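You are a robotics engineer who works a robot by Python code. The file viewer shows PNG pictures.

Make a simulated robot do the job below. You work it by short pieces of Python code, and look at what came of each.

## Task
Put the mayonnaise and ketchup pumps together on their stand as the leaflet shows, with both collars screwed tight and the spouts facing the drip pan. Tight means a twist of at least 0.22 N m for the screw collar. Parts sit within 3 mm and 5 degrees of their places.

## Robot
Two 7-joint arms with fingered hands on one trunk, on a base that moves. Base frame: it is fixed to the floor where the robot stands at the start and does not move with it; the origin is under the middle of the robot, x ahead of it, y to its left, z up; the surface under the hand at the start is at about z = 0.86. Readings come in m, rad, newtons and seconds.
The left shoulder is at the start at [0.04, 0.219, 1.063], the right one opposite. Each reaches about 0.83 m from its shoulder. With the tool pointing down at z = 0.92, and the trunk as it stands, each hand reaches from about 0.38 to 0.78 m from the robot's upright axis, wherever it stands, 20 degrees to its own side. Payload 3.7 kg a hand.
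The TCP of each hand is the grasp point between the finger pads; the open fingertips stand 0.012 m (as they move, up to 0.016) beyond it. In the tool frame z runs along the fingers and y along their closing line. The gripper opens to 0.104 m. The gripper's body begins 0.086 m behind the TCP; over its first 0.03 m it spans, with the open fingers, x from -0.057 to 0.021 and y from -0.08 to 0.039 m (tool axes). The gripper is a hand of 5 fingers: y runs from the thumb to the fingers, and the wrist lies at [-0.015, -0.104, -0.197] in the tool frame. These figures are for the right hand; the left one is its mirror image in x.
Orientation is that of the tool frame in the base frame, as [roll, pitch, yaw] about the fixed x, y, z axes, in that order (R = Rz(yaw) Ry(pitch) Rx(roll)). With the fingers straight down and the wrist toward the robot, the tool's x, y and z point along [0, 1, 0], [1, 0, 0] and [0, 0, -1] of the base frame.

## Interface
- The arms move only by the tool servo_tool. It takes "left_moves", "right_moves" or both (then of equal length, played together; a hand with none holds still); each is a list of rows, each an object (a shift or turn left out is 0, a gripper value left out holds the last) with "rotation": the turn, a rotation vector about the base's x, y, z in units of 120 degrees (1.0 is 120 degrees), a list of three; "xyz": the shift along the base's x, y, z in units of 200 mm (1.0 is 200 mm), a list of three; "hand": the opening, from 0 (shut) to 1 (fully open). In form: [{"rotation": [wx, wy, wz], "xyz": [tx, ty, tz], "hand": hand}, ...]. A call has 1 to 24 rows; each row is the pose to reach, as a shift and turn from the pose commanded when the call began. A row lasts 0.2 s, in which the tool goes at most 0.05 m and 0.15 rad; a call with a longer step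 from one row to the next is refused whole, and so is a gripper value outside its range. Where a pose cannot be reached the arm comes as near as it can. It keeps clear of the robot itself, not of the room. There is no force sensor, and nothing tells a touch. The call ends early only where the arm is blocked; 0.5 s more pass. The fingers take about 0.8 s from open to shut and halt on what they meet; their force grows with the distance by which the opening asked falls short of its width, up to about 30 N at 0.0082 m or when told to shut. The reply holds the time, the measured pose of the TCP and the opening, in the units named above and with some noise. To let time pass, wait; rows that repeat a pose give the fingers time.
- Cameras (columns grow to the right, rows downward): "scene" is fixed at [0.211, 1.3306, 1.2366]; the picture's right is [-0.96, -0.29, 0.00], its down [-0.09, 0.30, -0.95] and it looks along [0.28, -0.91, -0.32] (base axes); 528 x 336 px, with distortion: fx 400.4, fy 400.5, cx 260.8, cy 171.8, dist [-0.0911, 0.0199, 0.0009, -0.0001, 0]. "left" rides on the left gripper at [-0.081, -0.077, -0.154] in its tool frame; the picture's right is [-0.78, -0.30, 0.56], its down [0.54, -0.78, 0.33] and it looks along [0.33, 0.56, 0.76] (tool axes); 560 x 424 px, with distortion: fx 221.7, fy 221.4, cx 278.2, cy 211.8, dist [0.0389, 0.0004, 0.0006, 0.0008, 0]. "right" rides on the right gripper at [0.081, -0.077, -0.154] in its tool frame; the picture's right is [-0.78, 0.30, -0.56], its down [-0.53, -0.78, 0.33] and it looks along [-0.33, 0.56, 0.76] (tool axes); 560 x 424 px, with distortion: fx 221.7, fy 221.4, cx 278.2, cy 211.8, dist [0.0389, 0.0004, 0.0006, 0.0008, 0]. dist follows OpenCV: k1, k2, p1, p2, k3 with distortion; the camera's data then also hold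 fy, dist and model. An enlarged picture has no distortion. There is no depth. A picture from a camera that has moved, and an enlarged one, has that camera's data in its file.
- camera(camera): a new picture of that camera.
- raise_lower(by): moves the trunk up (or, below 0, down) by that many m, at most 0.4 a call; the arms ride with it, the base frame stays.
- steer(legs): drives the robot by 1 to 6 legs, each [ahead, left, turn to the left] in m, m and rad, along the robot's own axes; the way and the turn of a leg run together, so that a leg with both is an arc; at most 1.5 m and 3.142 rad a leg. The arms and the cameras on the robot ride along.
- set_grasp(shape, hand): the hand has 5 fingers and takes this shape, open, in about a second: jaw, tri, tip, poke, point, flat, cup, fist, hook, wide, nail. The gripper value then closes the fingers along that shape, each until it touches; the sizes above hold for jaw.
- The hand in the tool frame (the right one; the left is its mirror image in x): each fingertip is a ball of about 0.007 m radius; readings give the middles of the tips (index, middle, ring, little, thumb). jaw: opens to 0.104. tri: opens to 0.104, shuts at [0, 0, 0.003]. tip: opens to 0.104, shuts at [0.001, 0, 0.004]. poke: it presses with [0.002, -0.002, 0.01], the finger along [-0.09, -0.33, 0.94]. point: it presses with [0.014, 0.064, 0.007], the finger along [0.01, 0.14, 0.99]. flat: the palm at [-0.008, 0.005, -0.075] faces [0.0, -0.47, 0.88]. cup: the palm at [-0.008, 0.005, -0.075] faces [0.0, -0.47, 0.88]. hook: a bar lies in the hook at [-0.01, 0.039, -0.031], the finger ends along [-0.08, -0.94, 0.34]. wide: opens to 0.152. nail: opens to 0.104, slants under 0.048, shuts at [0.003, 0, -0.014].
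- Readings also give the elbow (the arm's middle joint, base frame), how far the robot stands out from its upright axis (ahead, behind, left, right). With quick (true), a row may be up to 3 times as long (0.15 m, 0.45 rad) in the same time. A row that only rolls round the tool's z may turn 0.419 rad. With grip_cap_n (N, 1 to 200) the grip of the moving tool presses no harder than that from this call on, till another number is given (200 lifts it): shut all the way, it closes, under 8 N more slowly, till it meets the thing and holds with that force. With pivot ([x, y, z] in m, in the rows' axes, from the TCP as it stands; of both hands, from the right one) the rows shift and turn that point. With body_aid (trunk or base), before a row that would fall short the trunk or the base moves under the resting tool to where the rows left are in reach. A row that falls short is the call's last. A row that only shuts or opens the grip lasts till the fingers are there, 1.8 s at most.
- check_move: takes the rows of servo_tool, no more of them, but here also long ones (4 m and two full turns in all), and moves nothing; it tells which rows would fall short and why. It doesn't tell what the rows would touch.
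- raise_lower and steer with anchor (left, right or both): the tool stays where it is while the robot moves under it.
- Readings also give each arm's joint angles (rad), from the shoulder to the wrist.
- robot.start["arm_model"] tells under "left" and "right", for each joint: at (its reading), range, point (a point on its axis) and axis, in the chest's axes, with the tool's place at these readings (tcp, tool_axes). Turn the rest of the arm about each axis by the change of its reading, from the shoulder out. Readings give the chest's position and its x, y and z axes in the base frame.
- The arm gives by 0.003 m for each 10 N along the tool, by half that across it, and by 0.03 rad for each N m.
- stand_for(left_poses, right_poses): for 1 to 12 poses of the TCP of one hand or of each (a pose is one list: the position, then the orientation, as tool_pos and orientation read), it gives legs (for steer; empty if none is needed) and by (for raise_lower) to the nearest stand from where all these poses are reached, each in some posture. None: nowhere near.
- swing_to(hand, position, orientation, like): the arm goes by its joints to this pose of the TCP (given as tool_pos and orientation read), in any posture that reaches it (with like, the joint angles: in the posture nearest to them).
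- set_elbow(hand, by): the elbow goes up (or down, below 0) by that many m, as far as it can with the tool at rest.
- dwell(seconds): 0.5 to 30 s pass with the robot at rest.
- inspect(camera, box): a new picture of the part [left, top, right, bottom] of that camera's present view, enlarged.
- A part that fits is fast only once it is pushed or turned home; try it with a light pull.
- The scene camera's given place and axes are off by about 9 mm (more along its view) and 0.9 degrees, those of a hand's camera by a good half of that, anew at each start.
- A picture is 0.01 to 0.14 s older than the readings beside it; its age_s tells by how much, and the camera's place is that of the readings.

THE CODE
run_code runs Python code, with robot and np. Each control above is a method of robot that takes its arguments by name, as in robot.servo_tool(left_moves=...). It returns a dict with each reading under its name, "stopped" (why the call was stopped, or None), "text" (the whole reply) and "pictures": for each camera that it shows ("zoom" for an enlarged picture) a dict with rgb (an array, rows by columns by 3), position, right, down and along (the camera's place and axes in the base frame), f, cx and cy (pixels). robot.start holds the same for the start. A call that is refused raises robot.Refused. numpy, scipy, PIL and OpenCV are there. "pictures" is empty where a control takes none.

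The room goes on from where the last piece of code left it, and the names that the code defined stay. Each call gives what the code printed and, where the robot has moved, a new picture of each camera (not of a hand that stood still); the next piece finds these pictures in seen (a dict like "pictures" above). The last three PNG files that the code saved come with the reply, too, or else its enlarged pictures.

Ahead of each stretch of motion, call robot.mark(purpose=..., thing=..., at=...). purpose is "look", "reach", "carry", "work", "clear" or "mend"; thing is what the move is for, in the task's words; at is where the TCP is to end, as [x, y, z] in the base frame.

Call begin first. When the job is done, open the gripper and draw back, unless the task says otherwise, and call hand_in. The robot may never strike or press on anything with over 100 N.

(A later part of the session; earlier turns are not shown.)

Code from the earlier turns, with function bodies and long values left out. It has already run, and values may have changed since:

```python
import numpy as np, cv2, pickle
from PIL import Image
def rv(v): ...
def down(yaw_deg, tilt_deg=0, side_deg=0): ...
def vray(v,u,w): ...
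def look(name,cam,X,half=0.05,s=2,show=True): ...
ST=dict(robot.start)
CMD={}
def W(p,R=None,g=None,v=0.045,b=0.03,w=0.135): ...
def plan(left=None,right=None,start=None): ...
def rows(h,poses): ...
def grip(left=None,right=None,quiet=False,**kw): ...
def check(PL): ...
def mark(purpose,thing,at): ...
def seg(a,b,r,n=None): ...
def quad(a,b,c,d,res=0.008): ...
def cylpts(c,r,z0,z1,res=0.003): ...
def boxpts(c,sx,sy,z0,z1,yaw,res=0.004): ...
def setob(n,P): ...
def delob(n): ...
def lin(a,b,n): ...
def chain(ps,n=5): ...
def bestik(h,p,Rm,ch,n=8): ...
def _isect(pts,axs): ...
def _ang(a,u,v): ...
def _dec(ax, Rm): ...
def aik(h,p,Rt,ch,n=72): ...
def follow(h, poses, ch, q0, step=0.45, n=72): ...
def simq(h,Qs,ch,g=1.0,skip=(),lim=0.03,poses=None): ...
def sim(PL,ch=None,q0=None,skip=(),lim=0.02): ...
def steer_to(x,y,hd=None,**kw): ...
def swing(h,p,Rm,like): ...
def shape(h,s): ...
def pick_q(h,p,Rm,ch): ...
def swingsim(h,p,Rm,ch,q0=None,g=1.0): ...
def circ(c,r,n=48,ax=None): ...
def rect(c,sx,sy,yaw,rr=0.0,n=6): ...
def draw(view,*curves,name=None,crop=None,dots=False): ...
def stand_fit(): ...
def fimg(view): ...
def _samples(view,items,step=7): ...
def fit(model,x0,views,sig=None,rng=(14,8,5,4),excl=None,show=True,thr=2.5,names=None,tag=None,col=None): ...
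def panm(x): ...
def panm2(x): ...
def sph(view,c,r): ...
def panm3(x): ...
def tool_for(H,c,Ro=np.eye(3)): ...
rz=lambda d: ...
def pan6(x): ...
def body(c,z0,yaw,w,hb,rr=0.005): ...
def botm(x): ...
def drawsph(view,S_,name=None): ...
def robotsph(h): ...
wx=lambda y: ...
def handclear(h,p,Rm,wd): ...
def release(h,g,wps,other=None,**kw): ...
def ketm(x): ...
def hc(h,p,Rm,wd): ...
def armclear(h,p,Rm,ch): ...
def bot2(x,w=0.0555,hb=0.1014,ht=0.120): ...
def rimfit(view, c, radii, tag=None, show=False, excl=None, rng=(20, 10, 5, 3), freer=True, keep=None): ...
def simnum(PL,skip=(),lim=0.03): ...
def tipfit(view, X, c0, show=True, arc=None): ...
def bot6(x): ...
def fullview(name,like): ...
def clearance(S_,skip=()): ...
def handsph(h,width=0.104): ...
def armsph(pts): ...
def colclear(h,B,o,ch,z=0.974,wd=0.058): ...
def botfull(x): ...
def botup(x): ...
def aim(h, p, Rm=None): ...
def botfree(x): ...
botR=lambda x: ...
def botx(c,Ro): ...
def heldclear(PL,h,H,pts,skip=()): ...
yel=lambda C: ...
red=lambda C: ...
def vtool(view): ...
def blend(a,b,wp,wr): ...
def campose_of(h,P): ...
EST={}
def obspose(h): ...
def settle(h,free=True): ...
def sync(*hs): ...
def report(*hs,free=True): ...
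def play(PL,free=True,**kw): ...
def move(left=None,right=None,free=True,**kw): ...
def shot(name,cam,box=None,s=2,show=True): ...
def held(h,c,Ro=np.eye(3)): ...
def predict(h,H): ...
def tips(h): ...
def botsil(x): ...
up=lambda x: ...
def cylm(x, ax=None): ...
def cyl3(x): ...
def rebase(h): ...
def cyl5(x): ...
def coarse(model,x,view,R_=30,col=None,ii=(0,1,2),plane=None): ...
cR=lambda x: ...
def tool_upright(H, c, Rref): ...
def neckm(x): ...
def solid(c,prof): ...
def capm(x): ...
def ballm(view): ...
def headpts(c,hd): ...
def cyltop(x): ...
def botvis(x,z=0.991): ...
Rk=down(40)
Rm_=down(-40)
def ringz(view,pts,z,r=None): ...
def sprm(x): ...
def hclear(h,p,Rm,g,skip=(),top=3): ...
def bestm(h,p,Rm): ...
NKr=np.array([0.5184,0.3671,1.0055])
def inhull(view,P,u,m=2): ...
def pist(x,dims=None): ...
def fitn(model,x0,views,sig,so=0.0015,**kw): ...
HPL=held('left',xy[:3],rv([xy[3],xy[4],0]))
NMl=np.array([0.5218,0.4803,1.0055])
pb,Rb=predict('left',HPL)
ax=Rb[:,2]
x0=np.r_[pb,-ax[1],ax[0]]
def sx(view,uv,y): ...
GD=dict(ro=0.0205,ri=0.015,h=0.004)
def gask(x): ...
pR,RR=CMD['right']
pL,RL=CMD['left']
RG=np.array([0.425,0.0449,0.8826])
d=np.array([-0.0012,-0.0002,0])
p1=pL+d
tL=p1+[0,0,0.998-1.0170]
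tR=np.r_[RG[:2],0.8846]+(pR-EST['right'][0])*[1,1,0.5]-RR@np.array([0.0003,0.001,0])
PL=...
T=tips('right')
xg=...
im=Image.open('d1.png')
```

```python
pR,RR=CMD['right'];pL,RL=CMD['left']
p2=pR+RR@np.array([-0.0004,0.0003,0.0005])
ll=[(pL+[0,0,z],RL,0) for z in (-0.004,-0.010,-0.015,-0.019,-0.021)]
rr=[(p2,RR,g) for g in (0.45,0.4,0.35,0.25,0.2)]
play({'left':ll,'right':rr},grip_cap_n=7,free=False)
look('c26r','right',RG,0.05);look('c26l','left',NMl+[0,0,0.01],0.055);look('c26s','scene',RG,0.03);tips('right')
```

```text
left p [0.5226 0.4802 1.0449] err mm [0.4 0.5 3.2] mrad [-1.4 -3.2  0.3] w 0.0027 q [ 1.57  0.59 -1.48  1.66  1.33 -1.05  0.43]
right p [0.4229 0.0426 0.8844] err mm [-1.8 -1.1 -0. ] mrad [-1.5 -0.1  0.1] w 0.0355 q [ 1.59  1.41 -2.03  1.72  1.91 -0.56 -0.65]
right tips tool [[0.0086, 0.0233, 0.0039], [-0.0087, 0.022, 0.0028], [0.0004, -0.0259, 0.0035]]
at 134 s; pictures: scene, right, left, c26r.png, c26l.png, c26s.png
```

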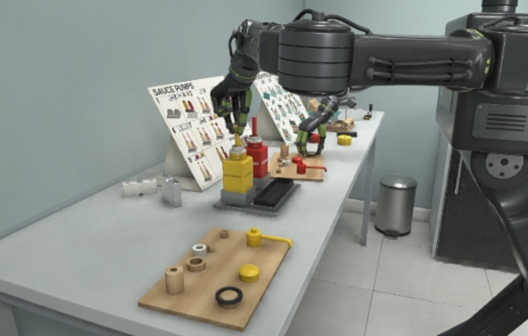

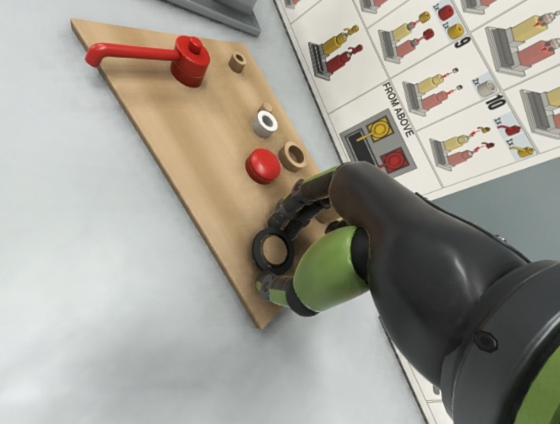

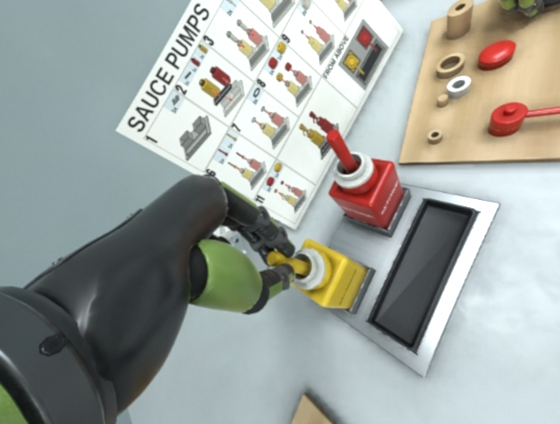

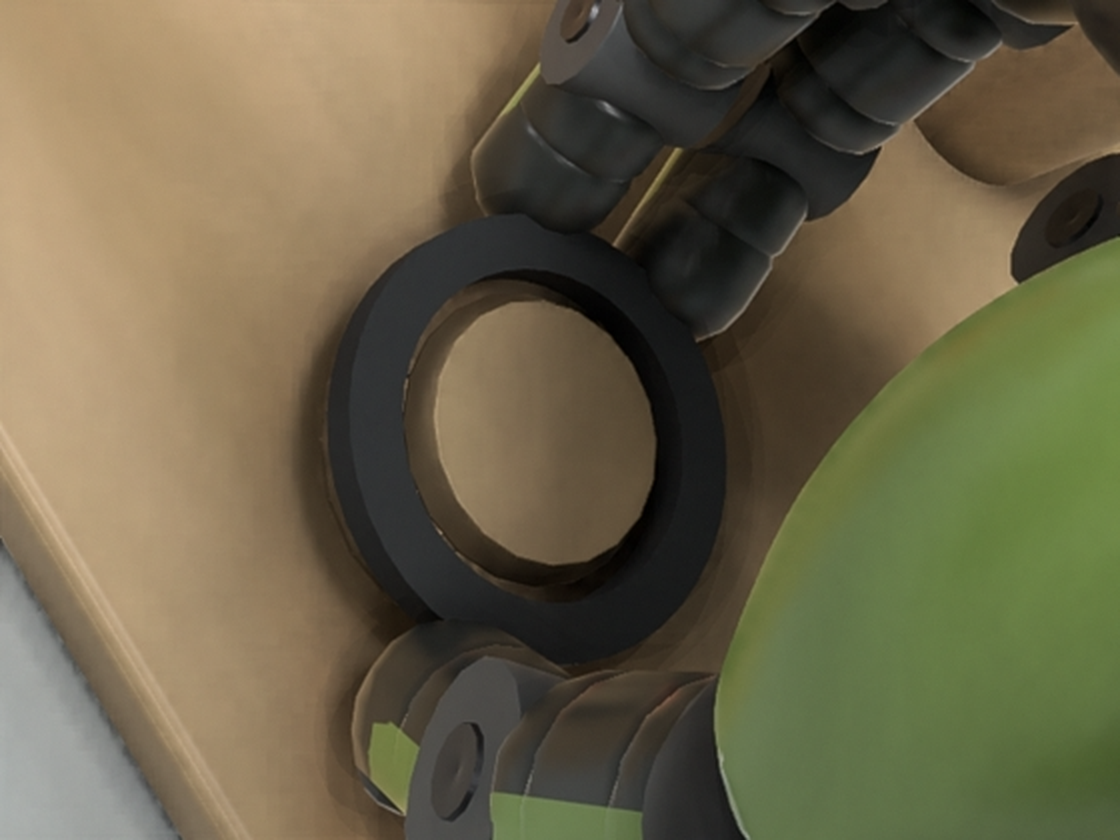

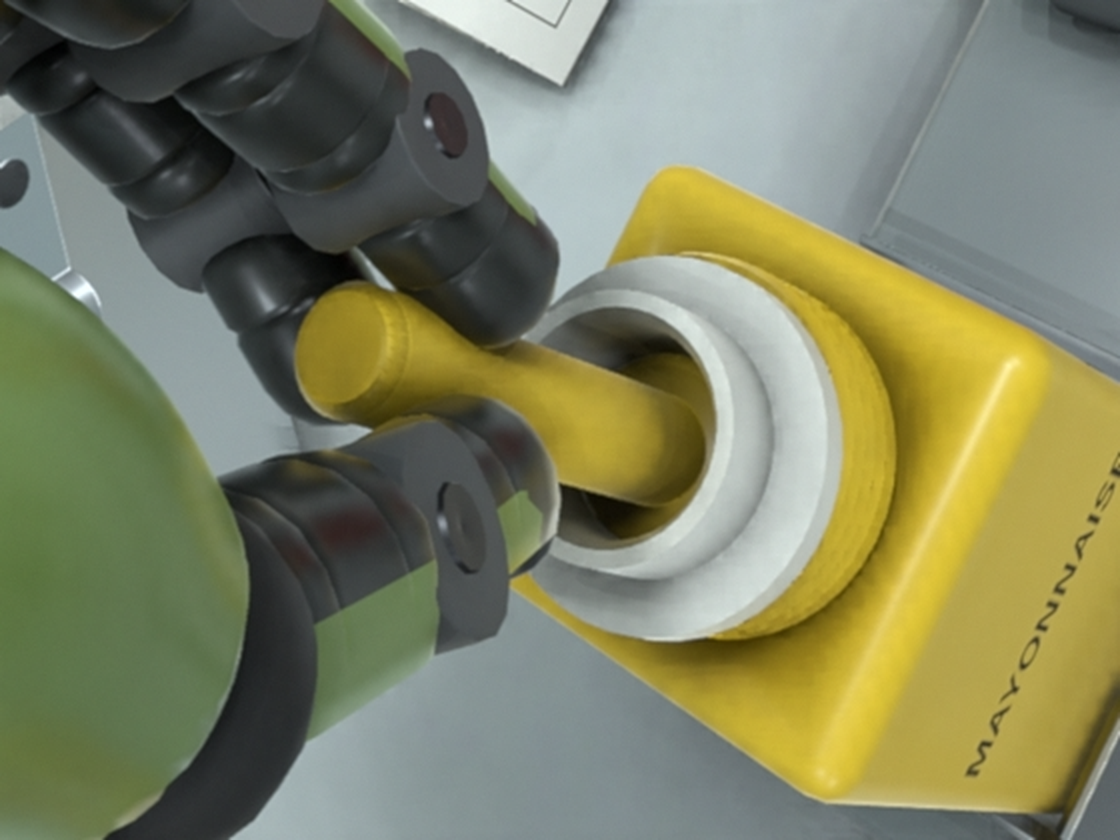

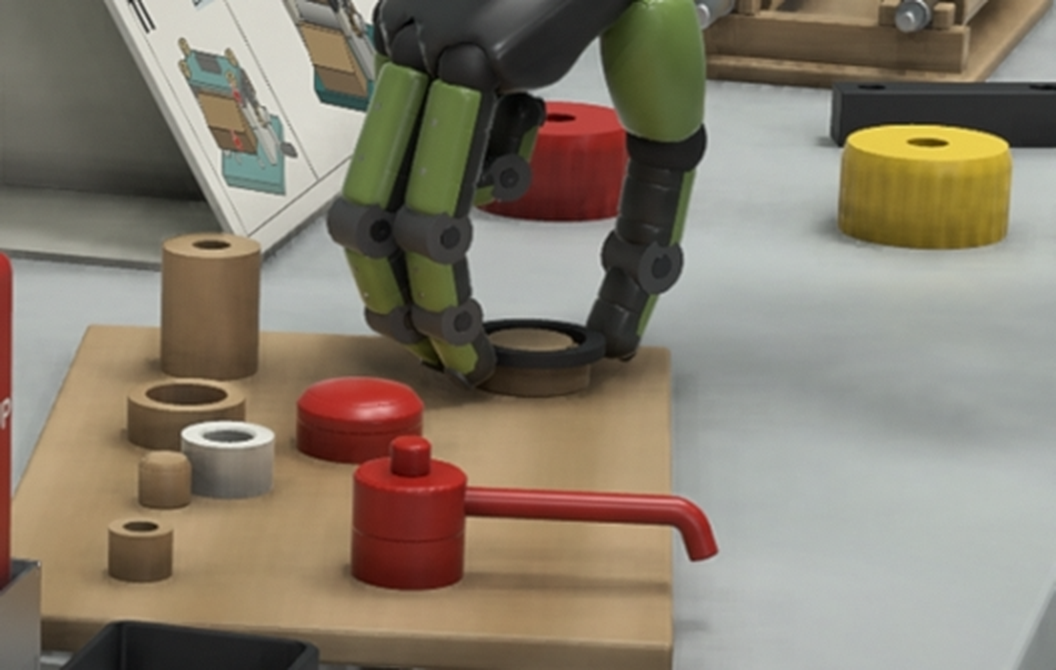

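```python
pR,RR=CMD['right'];pL,RL=CMD['left']
mark('carry','gasket to the ketchup pump body',[0.5185,0.367,1.003])
ll=[(pL+[0,0,0.002],RL,0.0),(pL+[0,0,0.0025],RL,0.14),(pL+[0,0,0.003],RL,0.28),(pL+[0,0,0.006],RL,0.3),(pL+[0,0,0.018],RL,0.3),(pL+[0,0,0.032],RL,0.3),(pL+[0,0,0.038],RL,0.3)]
rr=[(pR+[0,0,z],RR,0.2) for z in (0.002,0.006,0.012,0.022,0.034,0.044,0.05)]
play({'left':ll,'right':rr})
X=EST['right'][0]+[0,0,-0.002]
look('c27r','right',X,0.045);look('c27s','scene',X,0.03);look('c27s2','scene',[0.52,0.42,1.02],0.05)
```

```text
left p [0.5221 0.4798 1.0793] err mm [-0.5  0.3 -0.9] mrad [0.8 0.7 1.5] w 0.0311 q [ 1.62  0.58 -1.44  1.64  1.39 -1.12  0.41]
right p [0.4245 0.0439 0.9341] err mm [-0.3  0.8 -0.7] mrad [-0.8 -1.6  0.4] w 0.0354 q [ 1.68  1.46 -1.95  1.77  1.86 -0.71 -0.56]
at 136 s; pictures: scene, right, left, c27r.png, c27s.png, c27s2.png
```

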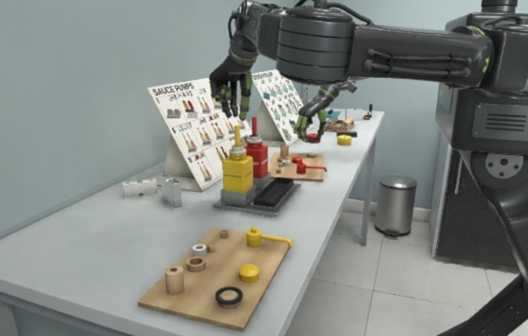

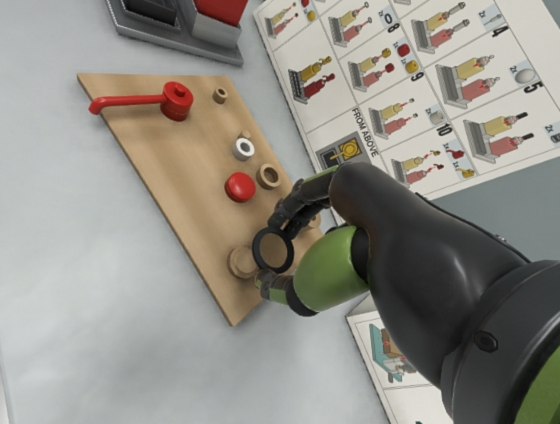

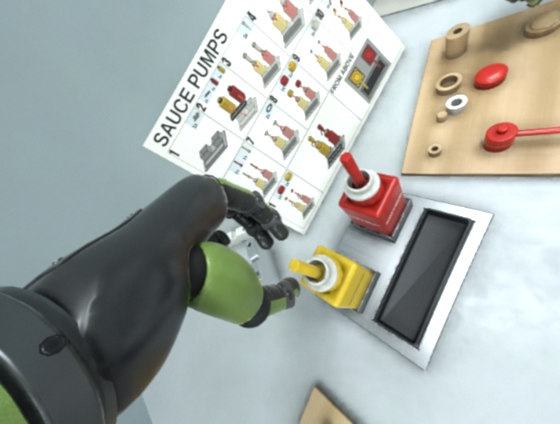

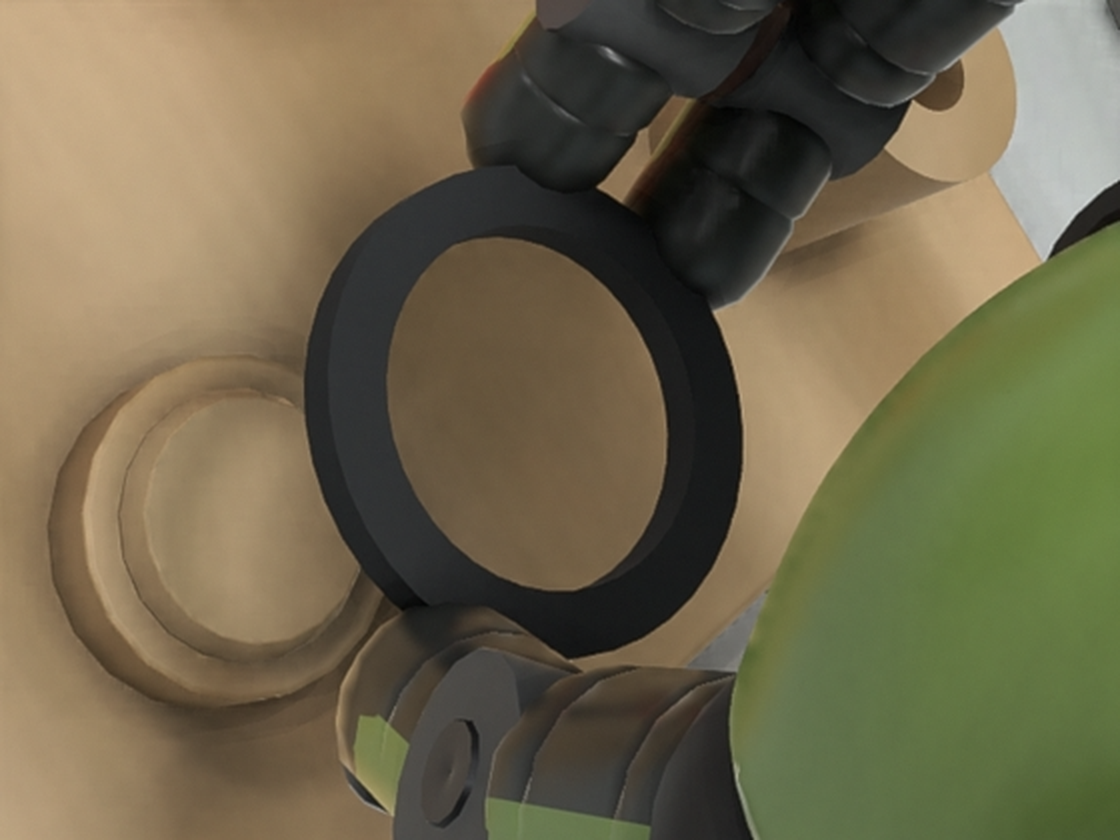

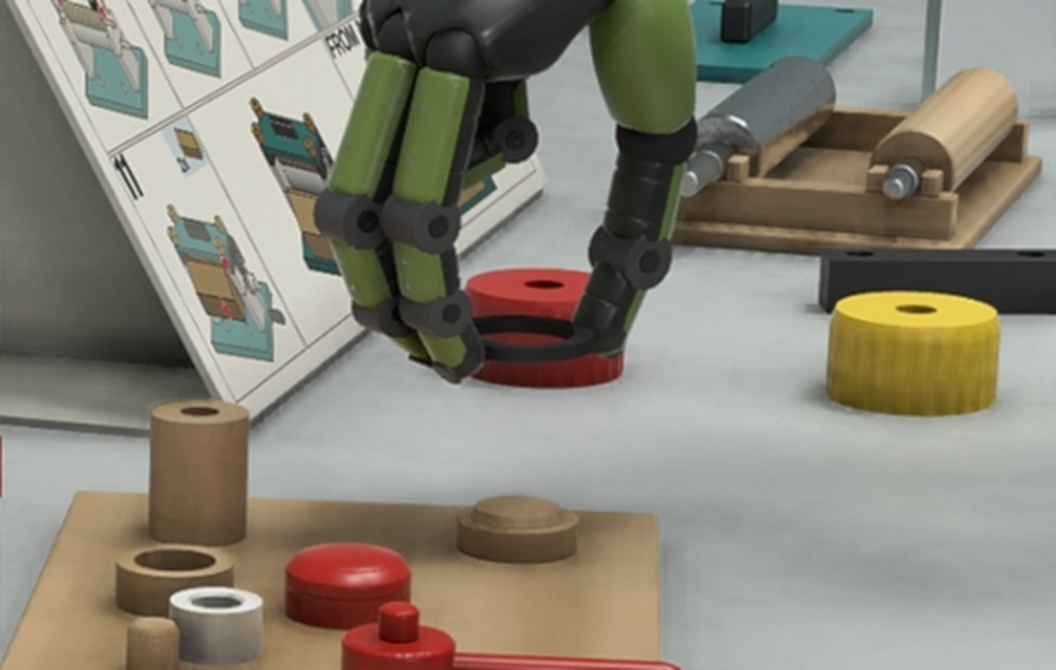

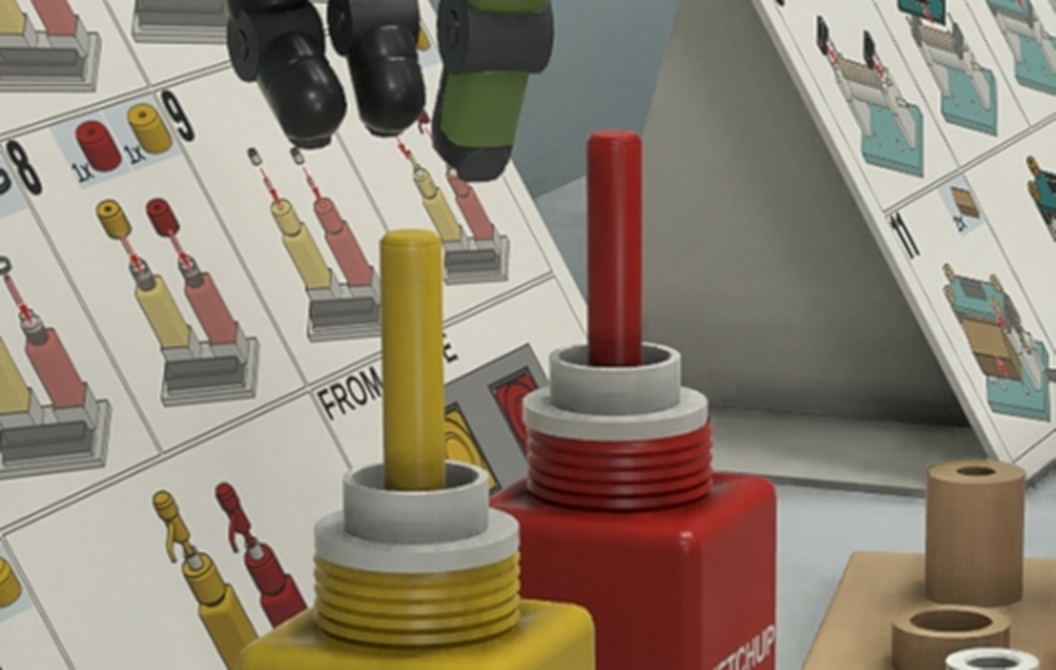

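```python
print('rod tops',sx('c27s2',(411,237),0.4795),sx('c27s2',(615,136),0.3668))
def gask2(x):
    Rm=rv([x[3],x[4],0]);c=np.array(x[:3]);ro,ri,h=GD['ro'],GD['ri'],GD['h']
    A=circ([0,0,0],ri)@Rm.T+c;B=circ([0,0,-h],ri)@Rm.T+c
    ka=lambda v,P,u,n:inhull(v,B,u,m=-1);kb=lambda v,P,u,n:inhull(v,A,u,m=-1)
    return [('hull',np.vstack([circ([0,0,0],ro),circ([0,0,-h],ro)])@Rm.T+c),('curve',A,dict(keep=ka)),('curve',B,dict(keep=kb))]
p0=EST['right'][0]+[0,0,-0.002]
xg=fit(gask2,np.r_[p0,0,0],['c27r'],sig=[.003,.003,.002,.05,.05],rng=(14,8,5,4),tag='gask')
HG=held('right',xg[:3],rv([xg[3],xg[4],0]));print(HG[0])
delob('rgas');setob('mrod',cylpts([0.5225,0.4795],0.0056,1.0,1.054))
YG=np.array([0.3955,0.863,0.8822])
for hd in range(-80,40,20):
    p=np.r_[YG[:2],0.884];print(hd,bestm('left',p,down(hd)),hclear('left',p,down(hd),0.55,skip=('ygas',)))
pR,RR=CMD['right'];pL,RL=CMD['left']
tR,RtR=tool_upright(HG,np.r_[NKr[:2],1.0055+0.010+0.004],Rk)
wr=[W(pR+[0.02,0.08,0.10],v=0.045,b=0.05),W(np.r_[tR[:2],1.095]+[0,-0.02,0],RtR,b=0.02),W(np.r_[tR[:2],1.075],b=0.006,v=0.03),W(tR,v=0.02)]
wl=[W(pL+[-0.01,0.06,0.004],g=0.35,b=0.04),W([0.41,0.83,0.99],Rm_,g=0.55,b=0.04),W([YG[0],YG[1],0.935],Rm_,b=0.015),W([YG[0],YG[1],0.915],v=0.02)]
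PL=plan(left=wl,right=wr);sim(PL)
GS=[np.r_[p,0.003] for p in circ(HG[0]+[0,0,0.002],0.0177,16)]
heldclear(PL,'right',HG,GS)
```

```text
rod tops [0.5224 0.4795 1.0521] [0.518  0.3668 1.0527]
gask [ 0.4254  0.0455  0.9321 -0.0059  0.0039] sd [0.0001 0.     0.0002 0.0026 0.0024] n [332] inl 0.94
[0.0006 0.0017 0.002 ]
-80 0.7 [('ycap', 0.0074), ('yhold', 0.0256), ('ysp', 0.0945)]
-60 0.9 [('ycap', 0.0136), ('yhold', 0.0214), ('ysp', 0.089)]
-40 0.88 [('ycap', 0.0261), ('yhold', 0.0286), ('ysp', 0.0888)]
-20 0.72 [('yhold', 0.0204), ('ycap', 0.0401), ('ysp', 0.0913)]
0 0.59 [('yhold', 0.0205), ('ycap', 0.0525), ('ysp', 0.1015)]
20 0.51 [('yhold', 0.0199), ('ycap', 0.0418), ('ysp', 0.1158)]
left 14 rows margin 0.62 q [-0.03  1.1   0.16  1.67  1.53 -1.23 -0.73] {('hand', 'mrod'): (0.014, 0)}
right 14 rows margin 0.59 q [ 1.42  0.61 -1.35  1.71  1.2  -1.12  0.43] {('hand', 'kneck'): (0.016, 13), ('hand', 'kcyl'): (0.003, 13), ('hand', 'krod'): (0.004, 13)}
  arm-arm 0.328 at 4
right held {'kneck': (0.029, 13), 'kcyl': (0.015, 13), 'krod': (0.007, 11)}
at 136 s; pictures: gask.png
```

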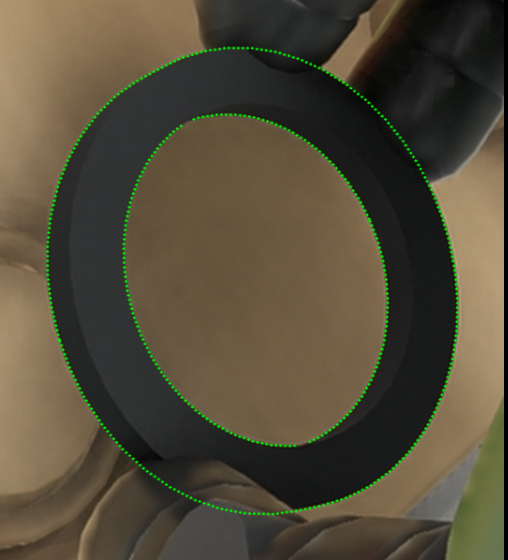

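```python
print(ST['right_fingertips'])
play(PL)
look('c28r','right',NKr+[0,0,0.01],0.05);look('c28l','left',YG,0.05);look('c28s','scene',NKr+[0,0,0.015],0.05)
```

```text
[[0.0086, 0.0233, 0.0039], [-0.0098, 0.0229, 0.0041], [-0.0245, -0.0055, -0.0663], [-0.0372, -0.0049, -0.0701], [0.0, -0.0245, 0.0033]]
left p [0.396  0.8633 0.9145] err mm [ 1.2  0.8 -1.1] mrad [ 3.6 -2.2  1.8] w 0.0556 q [ 1.21  1.54 -1.52  1.69  1.99 -0.75 -0.81]
right p [0.5177 0.3653 1.0219] err mm [ 0.5 -0.5  1. ] mrad [-1.5 -1.8  2.3] w 0.0354 q [ 1.86  0.61 -1.93  1.72  1.46 -0.75  0.52]
at 140 s; pictures: scene, right, left, c28r.png, c28l.png, c28s.png
```

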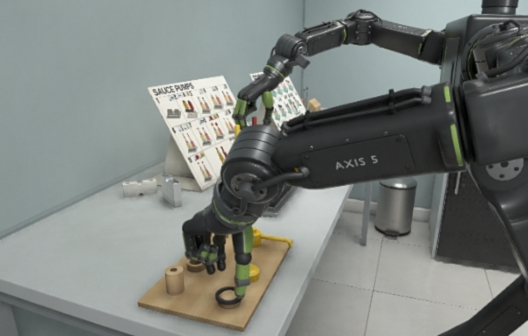

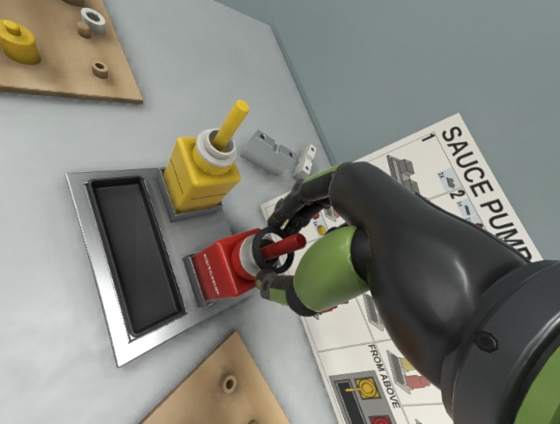

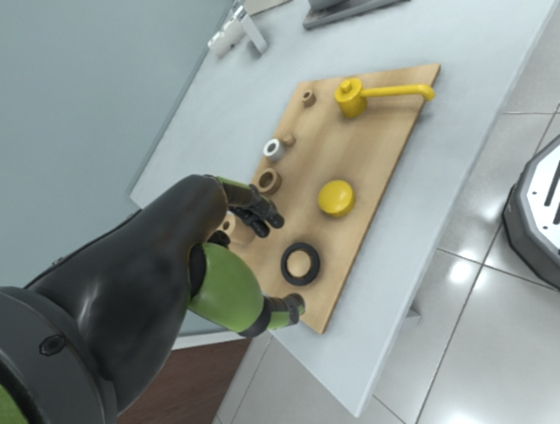

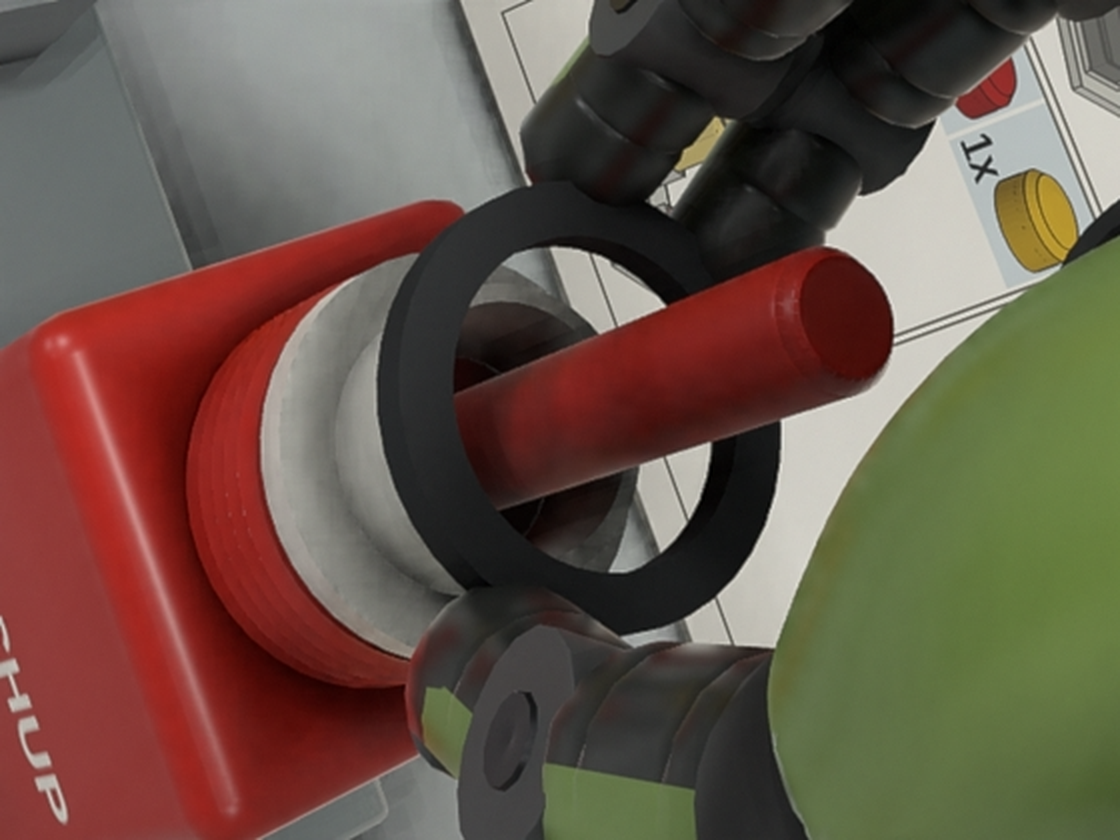

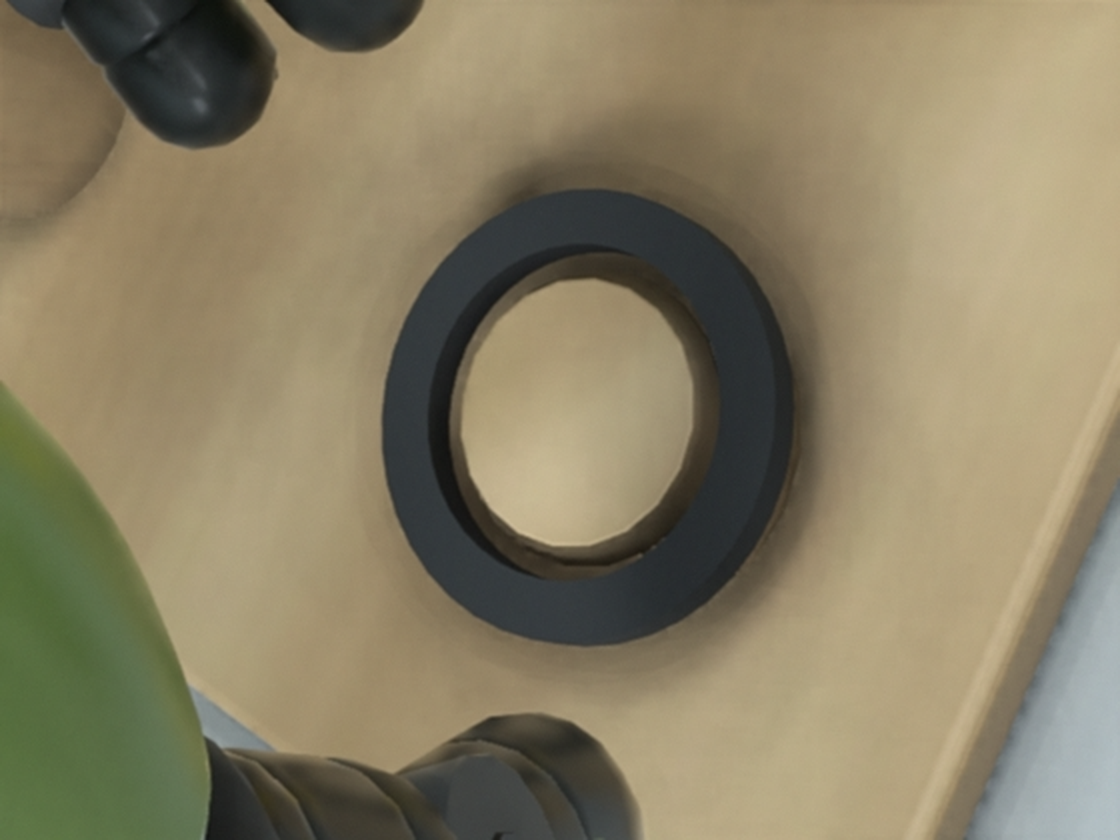

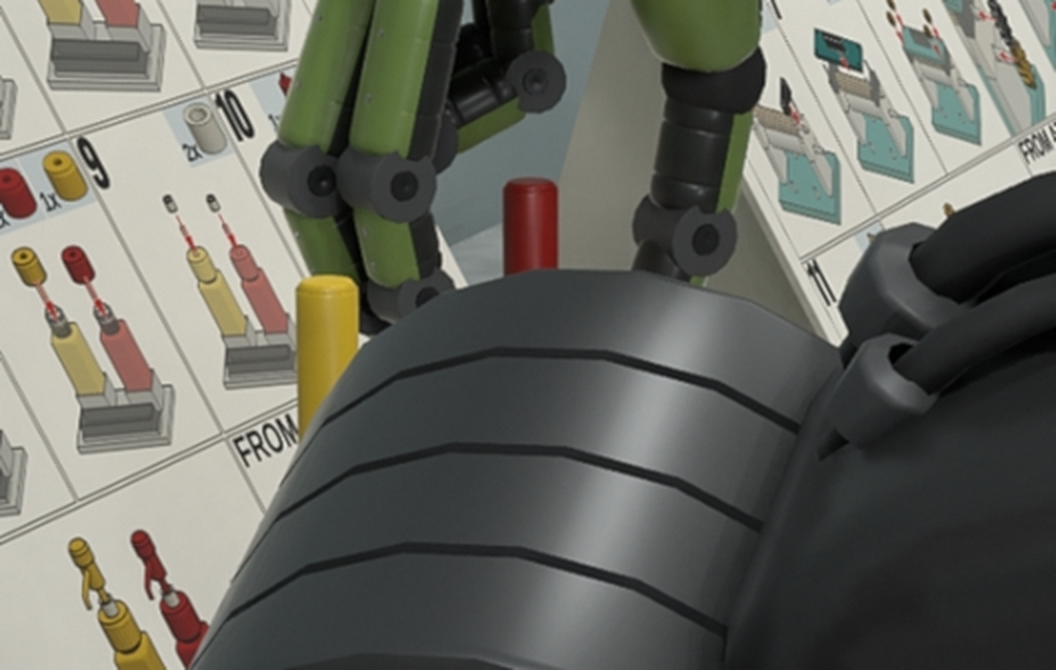

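```python
pb,Rb=predict('right',HG);ax=Rb[:,2]
xg=fit(gask2,np.r_[pb,-ax[1],ax[0]],['c28r'],sig=[.002,.002,.0002,.01,.01],rng=(6,4),tag='gask',show=False);print(pb)
c2,r2=ringz('c28r',[(415,254),(350,285),(298,355),(279,440),(296,530),(345,605),(405,645)],0.995)
c3,r3=ringz('c28r',[(375,342),(345,385),(334,440),(345,500),(380,555),(430,590)],0.995)
c,r=ringz('c28r',[(480,304),(520,304),(565,320),(580,338),(622,478),(607,515),(570,541),(535,547)],1.0055)
c4,r4=ringz('c28r',[(520,282),(560,293),(598,330),(639,470),(625,520)],1.0055)
draw('c28r',circ(c2,r2),circ(c3,r3),circ(c,r),name='d1')
look('c28s2','scene',YG,0.035,show=False)
xgl=fit(gask,coarse(gask,YG,'c28l',plane=0.8822),['c28l'],sig=[.003,.003,.002],rng=(12,8,5,4),tag='gaskl',show=False)
```

```text
gask [ 0.5187  0.3669  1.0199 -0.0009 -0.0024] sd [0.0001 0.     0.0001 0.0031 0.0031] n [262] inl 0.95
[0.5186 0.3669 1.0199]
ring [0.5194 0.3667] r 0.0200 res mm [ 0.13 -0.08 -0.18  0.06  0.13  0.08 -0.14]
ring [0.5189 0.3668] r 0.0139 res mm [-0.04  0.04  0.05 -0.01 -0.09  0.06]
ring [0.5198 0.3671] r 0.0118 res mm [ 0.31 -0.06  0.07 -0.45  0.12  0.38 -0.06 -0.32]
ring [0.5189 0.3672] r 0.0144 res mm [-0.18  0.3  -0.11 -0.09  0.08]
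gaskl [0.3949 0.8618 0.8831] sd [0.0001 0.     0.0001] n [196] inl 0.99
at 140 s; pictures: d1.png
```

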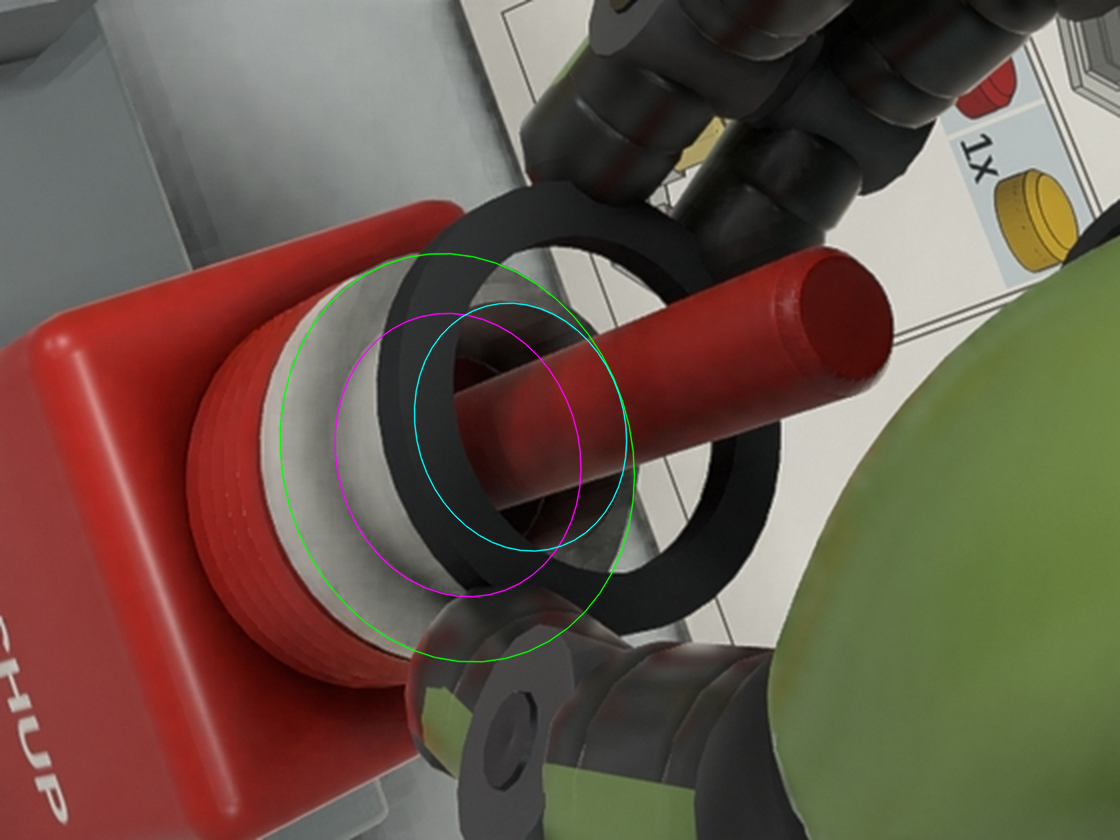

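```python
pR,RR=CMD['right'];pL,RL=CMD['left']
YG=np.array([0.3949,0.8618,0.8828])
tR=pR+[0.0005,0,(1.0055+0.0038+0.0007)-1.0199]
tL=np.r_[YG[:2],0.8847]+(pL-EST['left'][0])*[1,1,0.5]-RL@np.array([0.0,-0.0003,0])
PL=plan(right=[W(tR,v=0.005)],left=[W(tL+[0,0,0.016],v=0.02,b=0.008),W(tL,v=0.012,g=0.5)]);sim(PL)
mark('carry','gasket onto the ketchup pump body',tR+[0,0,-0.009])
play(PL)
look('c29r','right',NKr+[0,0,0.003],0.045);look('c29l','left',YG,0.05);look('c29s','scene',YG,0.04)
```

```text
left no path -2.0
right 3 rows margin 0.80 q [ 1.64  0.63 -1.67  1.71  1.32 -0.91  0.49] {('hand', 'kneck'): (0.007, 2), ('hand', 'kcyl'): (-0.003, 2), ('hand', 'krod'): (0.004, 2)}
left p [0.3947 0.8619 0.8848] err mm [-0.   1.2 -0.2] mrad [ 3.2 -3.1  1.2] w 0.05 q [ 1.15  1.51 -1.54  1.66  2.02 -0.67 -0.87]
right p [0.5179 0.3654 1.0113] err mm [-0.4 -0.2 -0.9] mrad [-0.7 -0.5  0.5] w 0.0354 q [ 1.83  0.61 -1.94  1.72  1.43 -0.73  0.54]
at 141 s; pictures: scene, right, left, c29r.png, c29l.png, c29s.png
```

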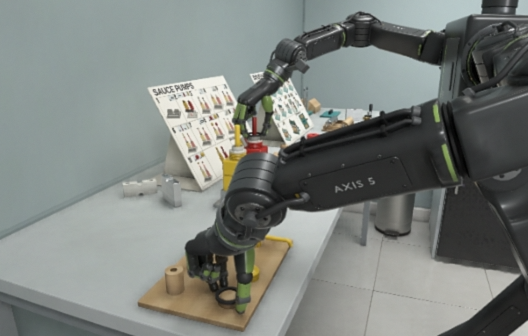

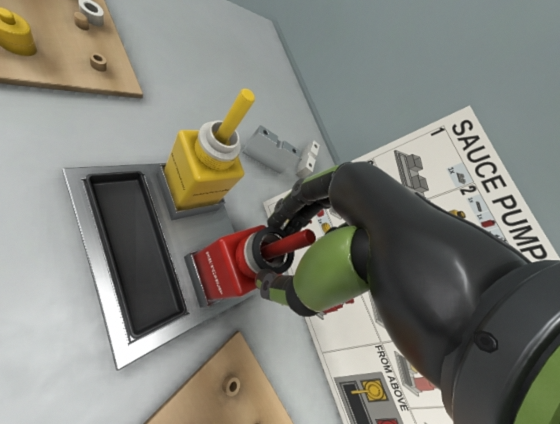

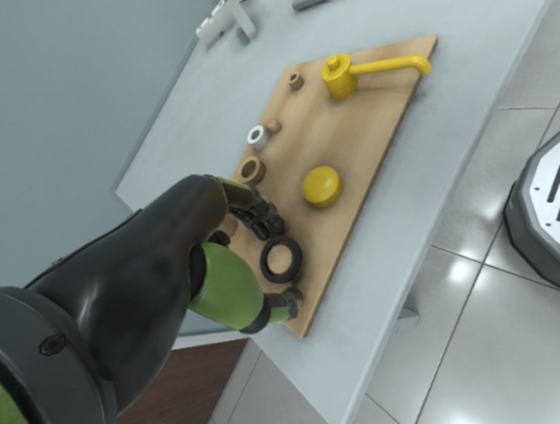

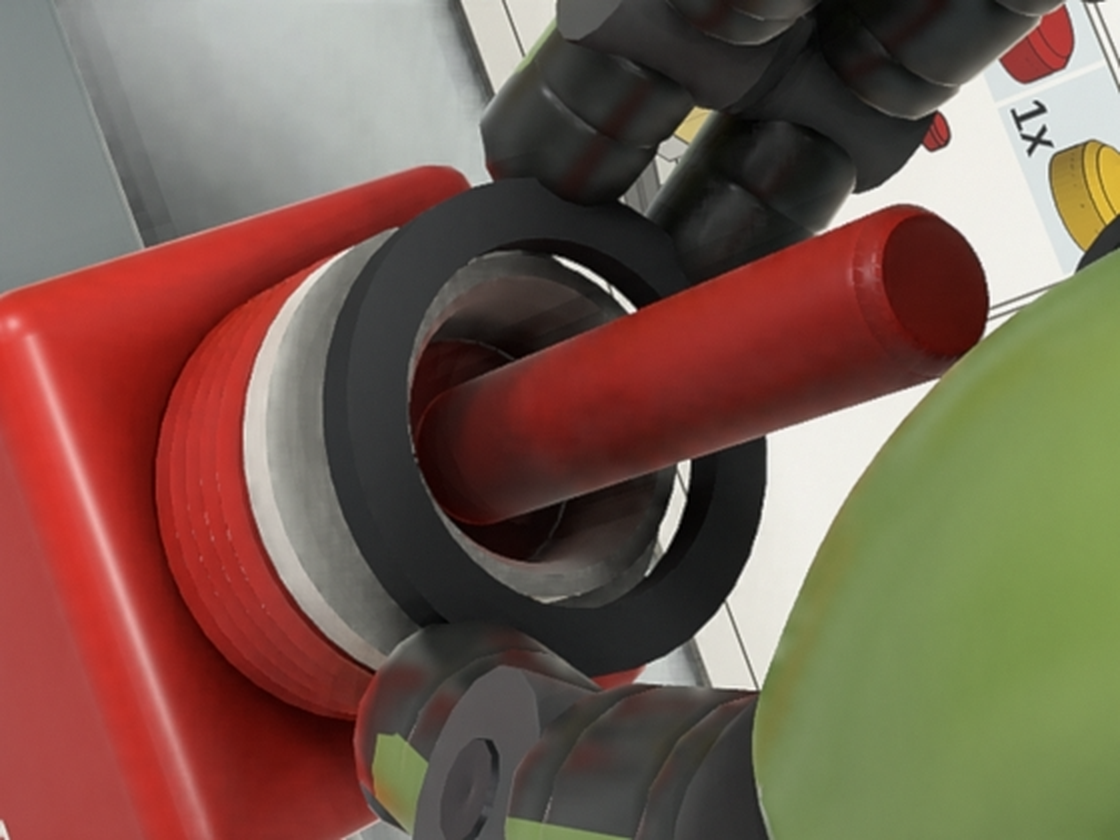

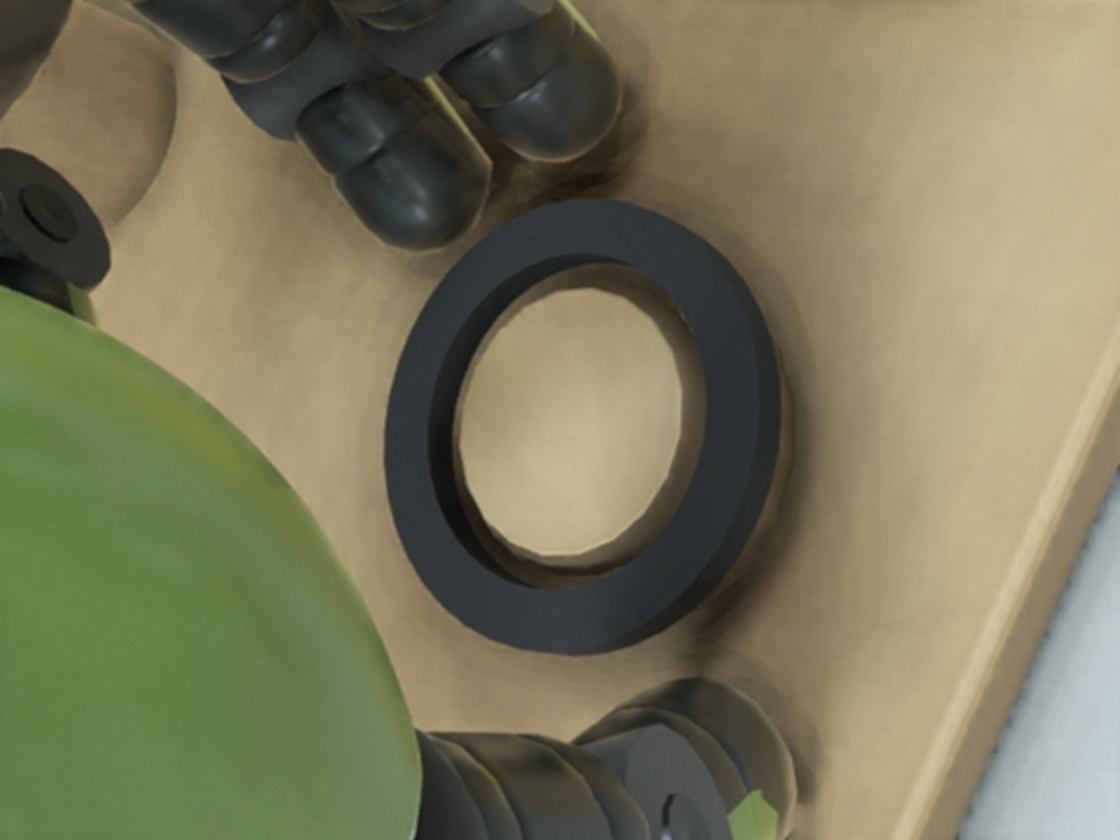

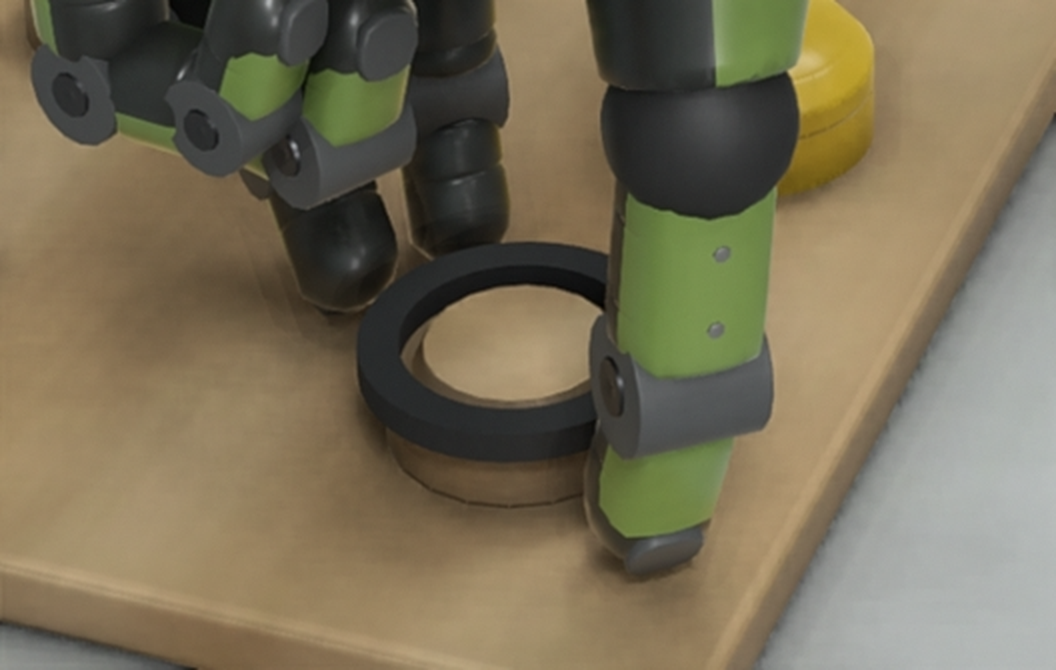

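```python
pb,Rb=predict('right',HG);ax=Rb[:,2]
xg=fit(gask2,np.r_[pb,-ax[1],ax[0]],['c29r'],sig=[.002,.002,.0002,.01,.01],rng=(6,4),tag='gask',show=False);print(pb)
c2,r2=ringz('c29r',[(395,229),(335,262),(285,335),(266,420),(280,510),(325,595),(385,655)],0.995)
c4,r4=ringz('c29r',[(510,251),(553,257),(600,283),(630,314),(677,465),(667,520),(642,572),(595,606)],1.0055)
c,r=ringz('c29r',[(412,385),(432,320),(470,283),(520,273),(580,291),(657,475),(635,533),(595,562),(550,570),(480,545)],1.0055)
xgl=fit(gask,YG,['c29l'],sig=[.003,.003,.002],rng=(12,8,5,4),tag='gaskl',show=False);print(held('left',xgl)[0]);T=tips('left')
print('mid',sx('c29s',(344,258),T[1][1]),'gasket',sx('c29s',(516,338),xgl[1]))
```

```text
gask [ 0.5189  0.367   1.0093 -0.0012 -0.0036] sd [0.0001 0.     0.0001 0.0027 0.0027] n [284] inl 0.93
[0.5188 0.367  1.0093]
ring [0.5193 0.3675] r 0.0200 res mm [-0.06  0.05 -0.02  0.1  -0.04 -0.16  0.11]
ring [0.5176 0.3674] r 0.0152 res mm [-0.2   0.07  0.16  0.09 -0.19 -0.14  0.19  0.02]
ring [0.5191 0.3677] r 0.0124 res mm [-0.14  0.09  0.19 -0.04 -0.12 -0.16  0.25  0.05 -0.06 -0.07]
gaskl [0.3952 0.8618 0.8835] sd [0.0001 0.     0.0001] n [193] inl 0.99
[0.0003 0.0004 0.0013]
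left tips tool [[-0.0096, 0.033, 0.0037], [0.0088, 0.0324, 0.0034], [0.0, -0.0323, 0.0031]]
mid [0.4264 0.8478 0.8787] gasket [0.3968 0.8618 0.882 ]
at 141 s; pictures: none, as the robot has not moved
```

```python
pR,RR=CMD['right'];pL,RL=CMD['left']
p1=pR+[0.0003,0.0006,0]
p2=pL+RL@np.array([0.0003,0.0005,-0.0006])
rr=[(p1+[0,0,z],RR,0.2) for z in (0.0,-0.002,-0.0045,-0.0068,-0.0078)]
ll=[(p2,RL,g) for g in (0.45,0.4,0.35,0.25,0.2)]
play({'left':ll,'right':rr},grip_cap_n=7,free=False)
look('c30r','right',NKr+[0,0,0.0],0.045);look('c30l','left',YG,0.05);look('c30s','scene',YG,0.04)
```

```text
left p [0.3958 0.8616 0.884 ] err mm [ 0.4  0.3 -1.5] mrad [ 2.9 -1.8  1.6] w 0.0328 q [ 1.15  1.51 -1.54  1.66  2.02 -0.67 -0.86]
right p [0.518  0.3664 1.003 ] err mm [-0.3  0.3 -0.8] mrad [-2.4 -1.3  0.9] w 0.0354 q [ 1.82  0.6  -1.94  1.72  1.41 -0.72  0.55]
at 143 s; pictures: scene, right, left, c30r.png, c30l.png, c30s.png
```

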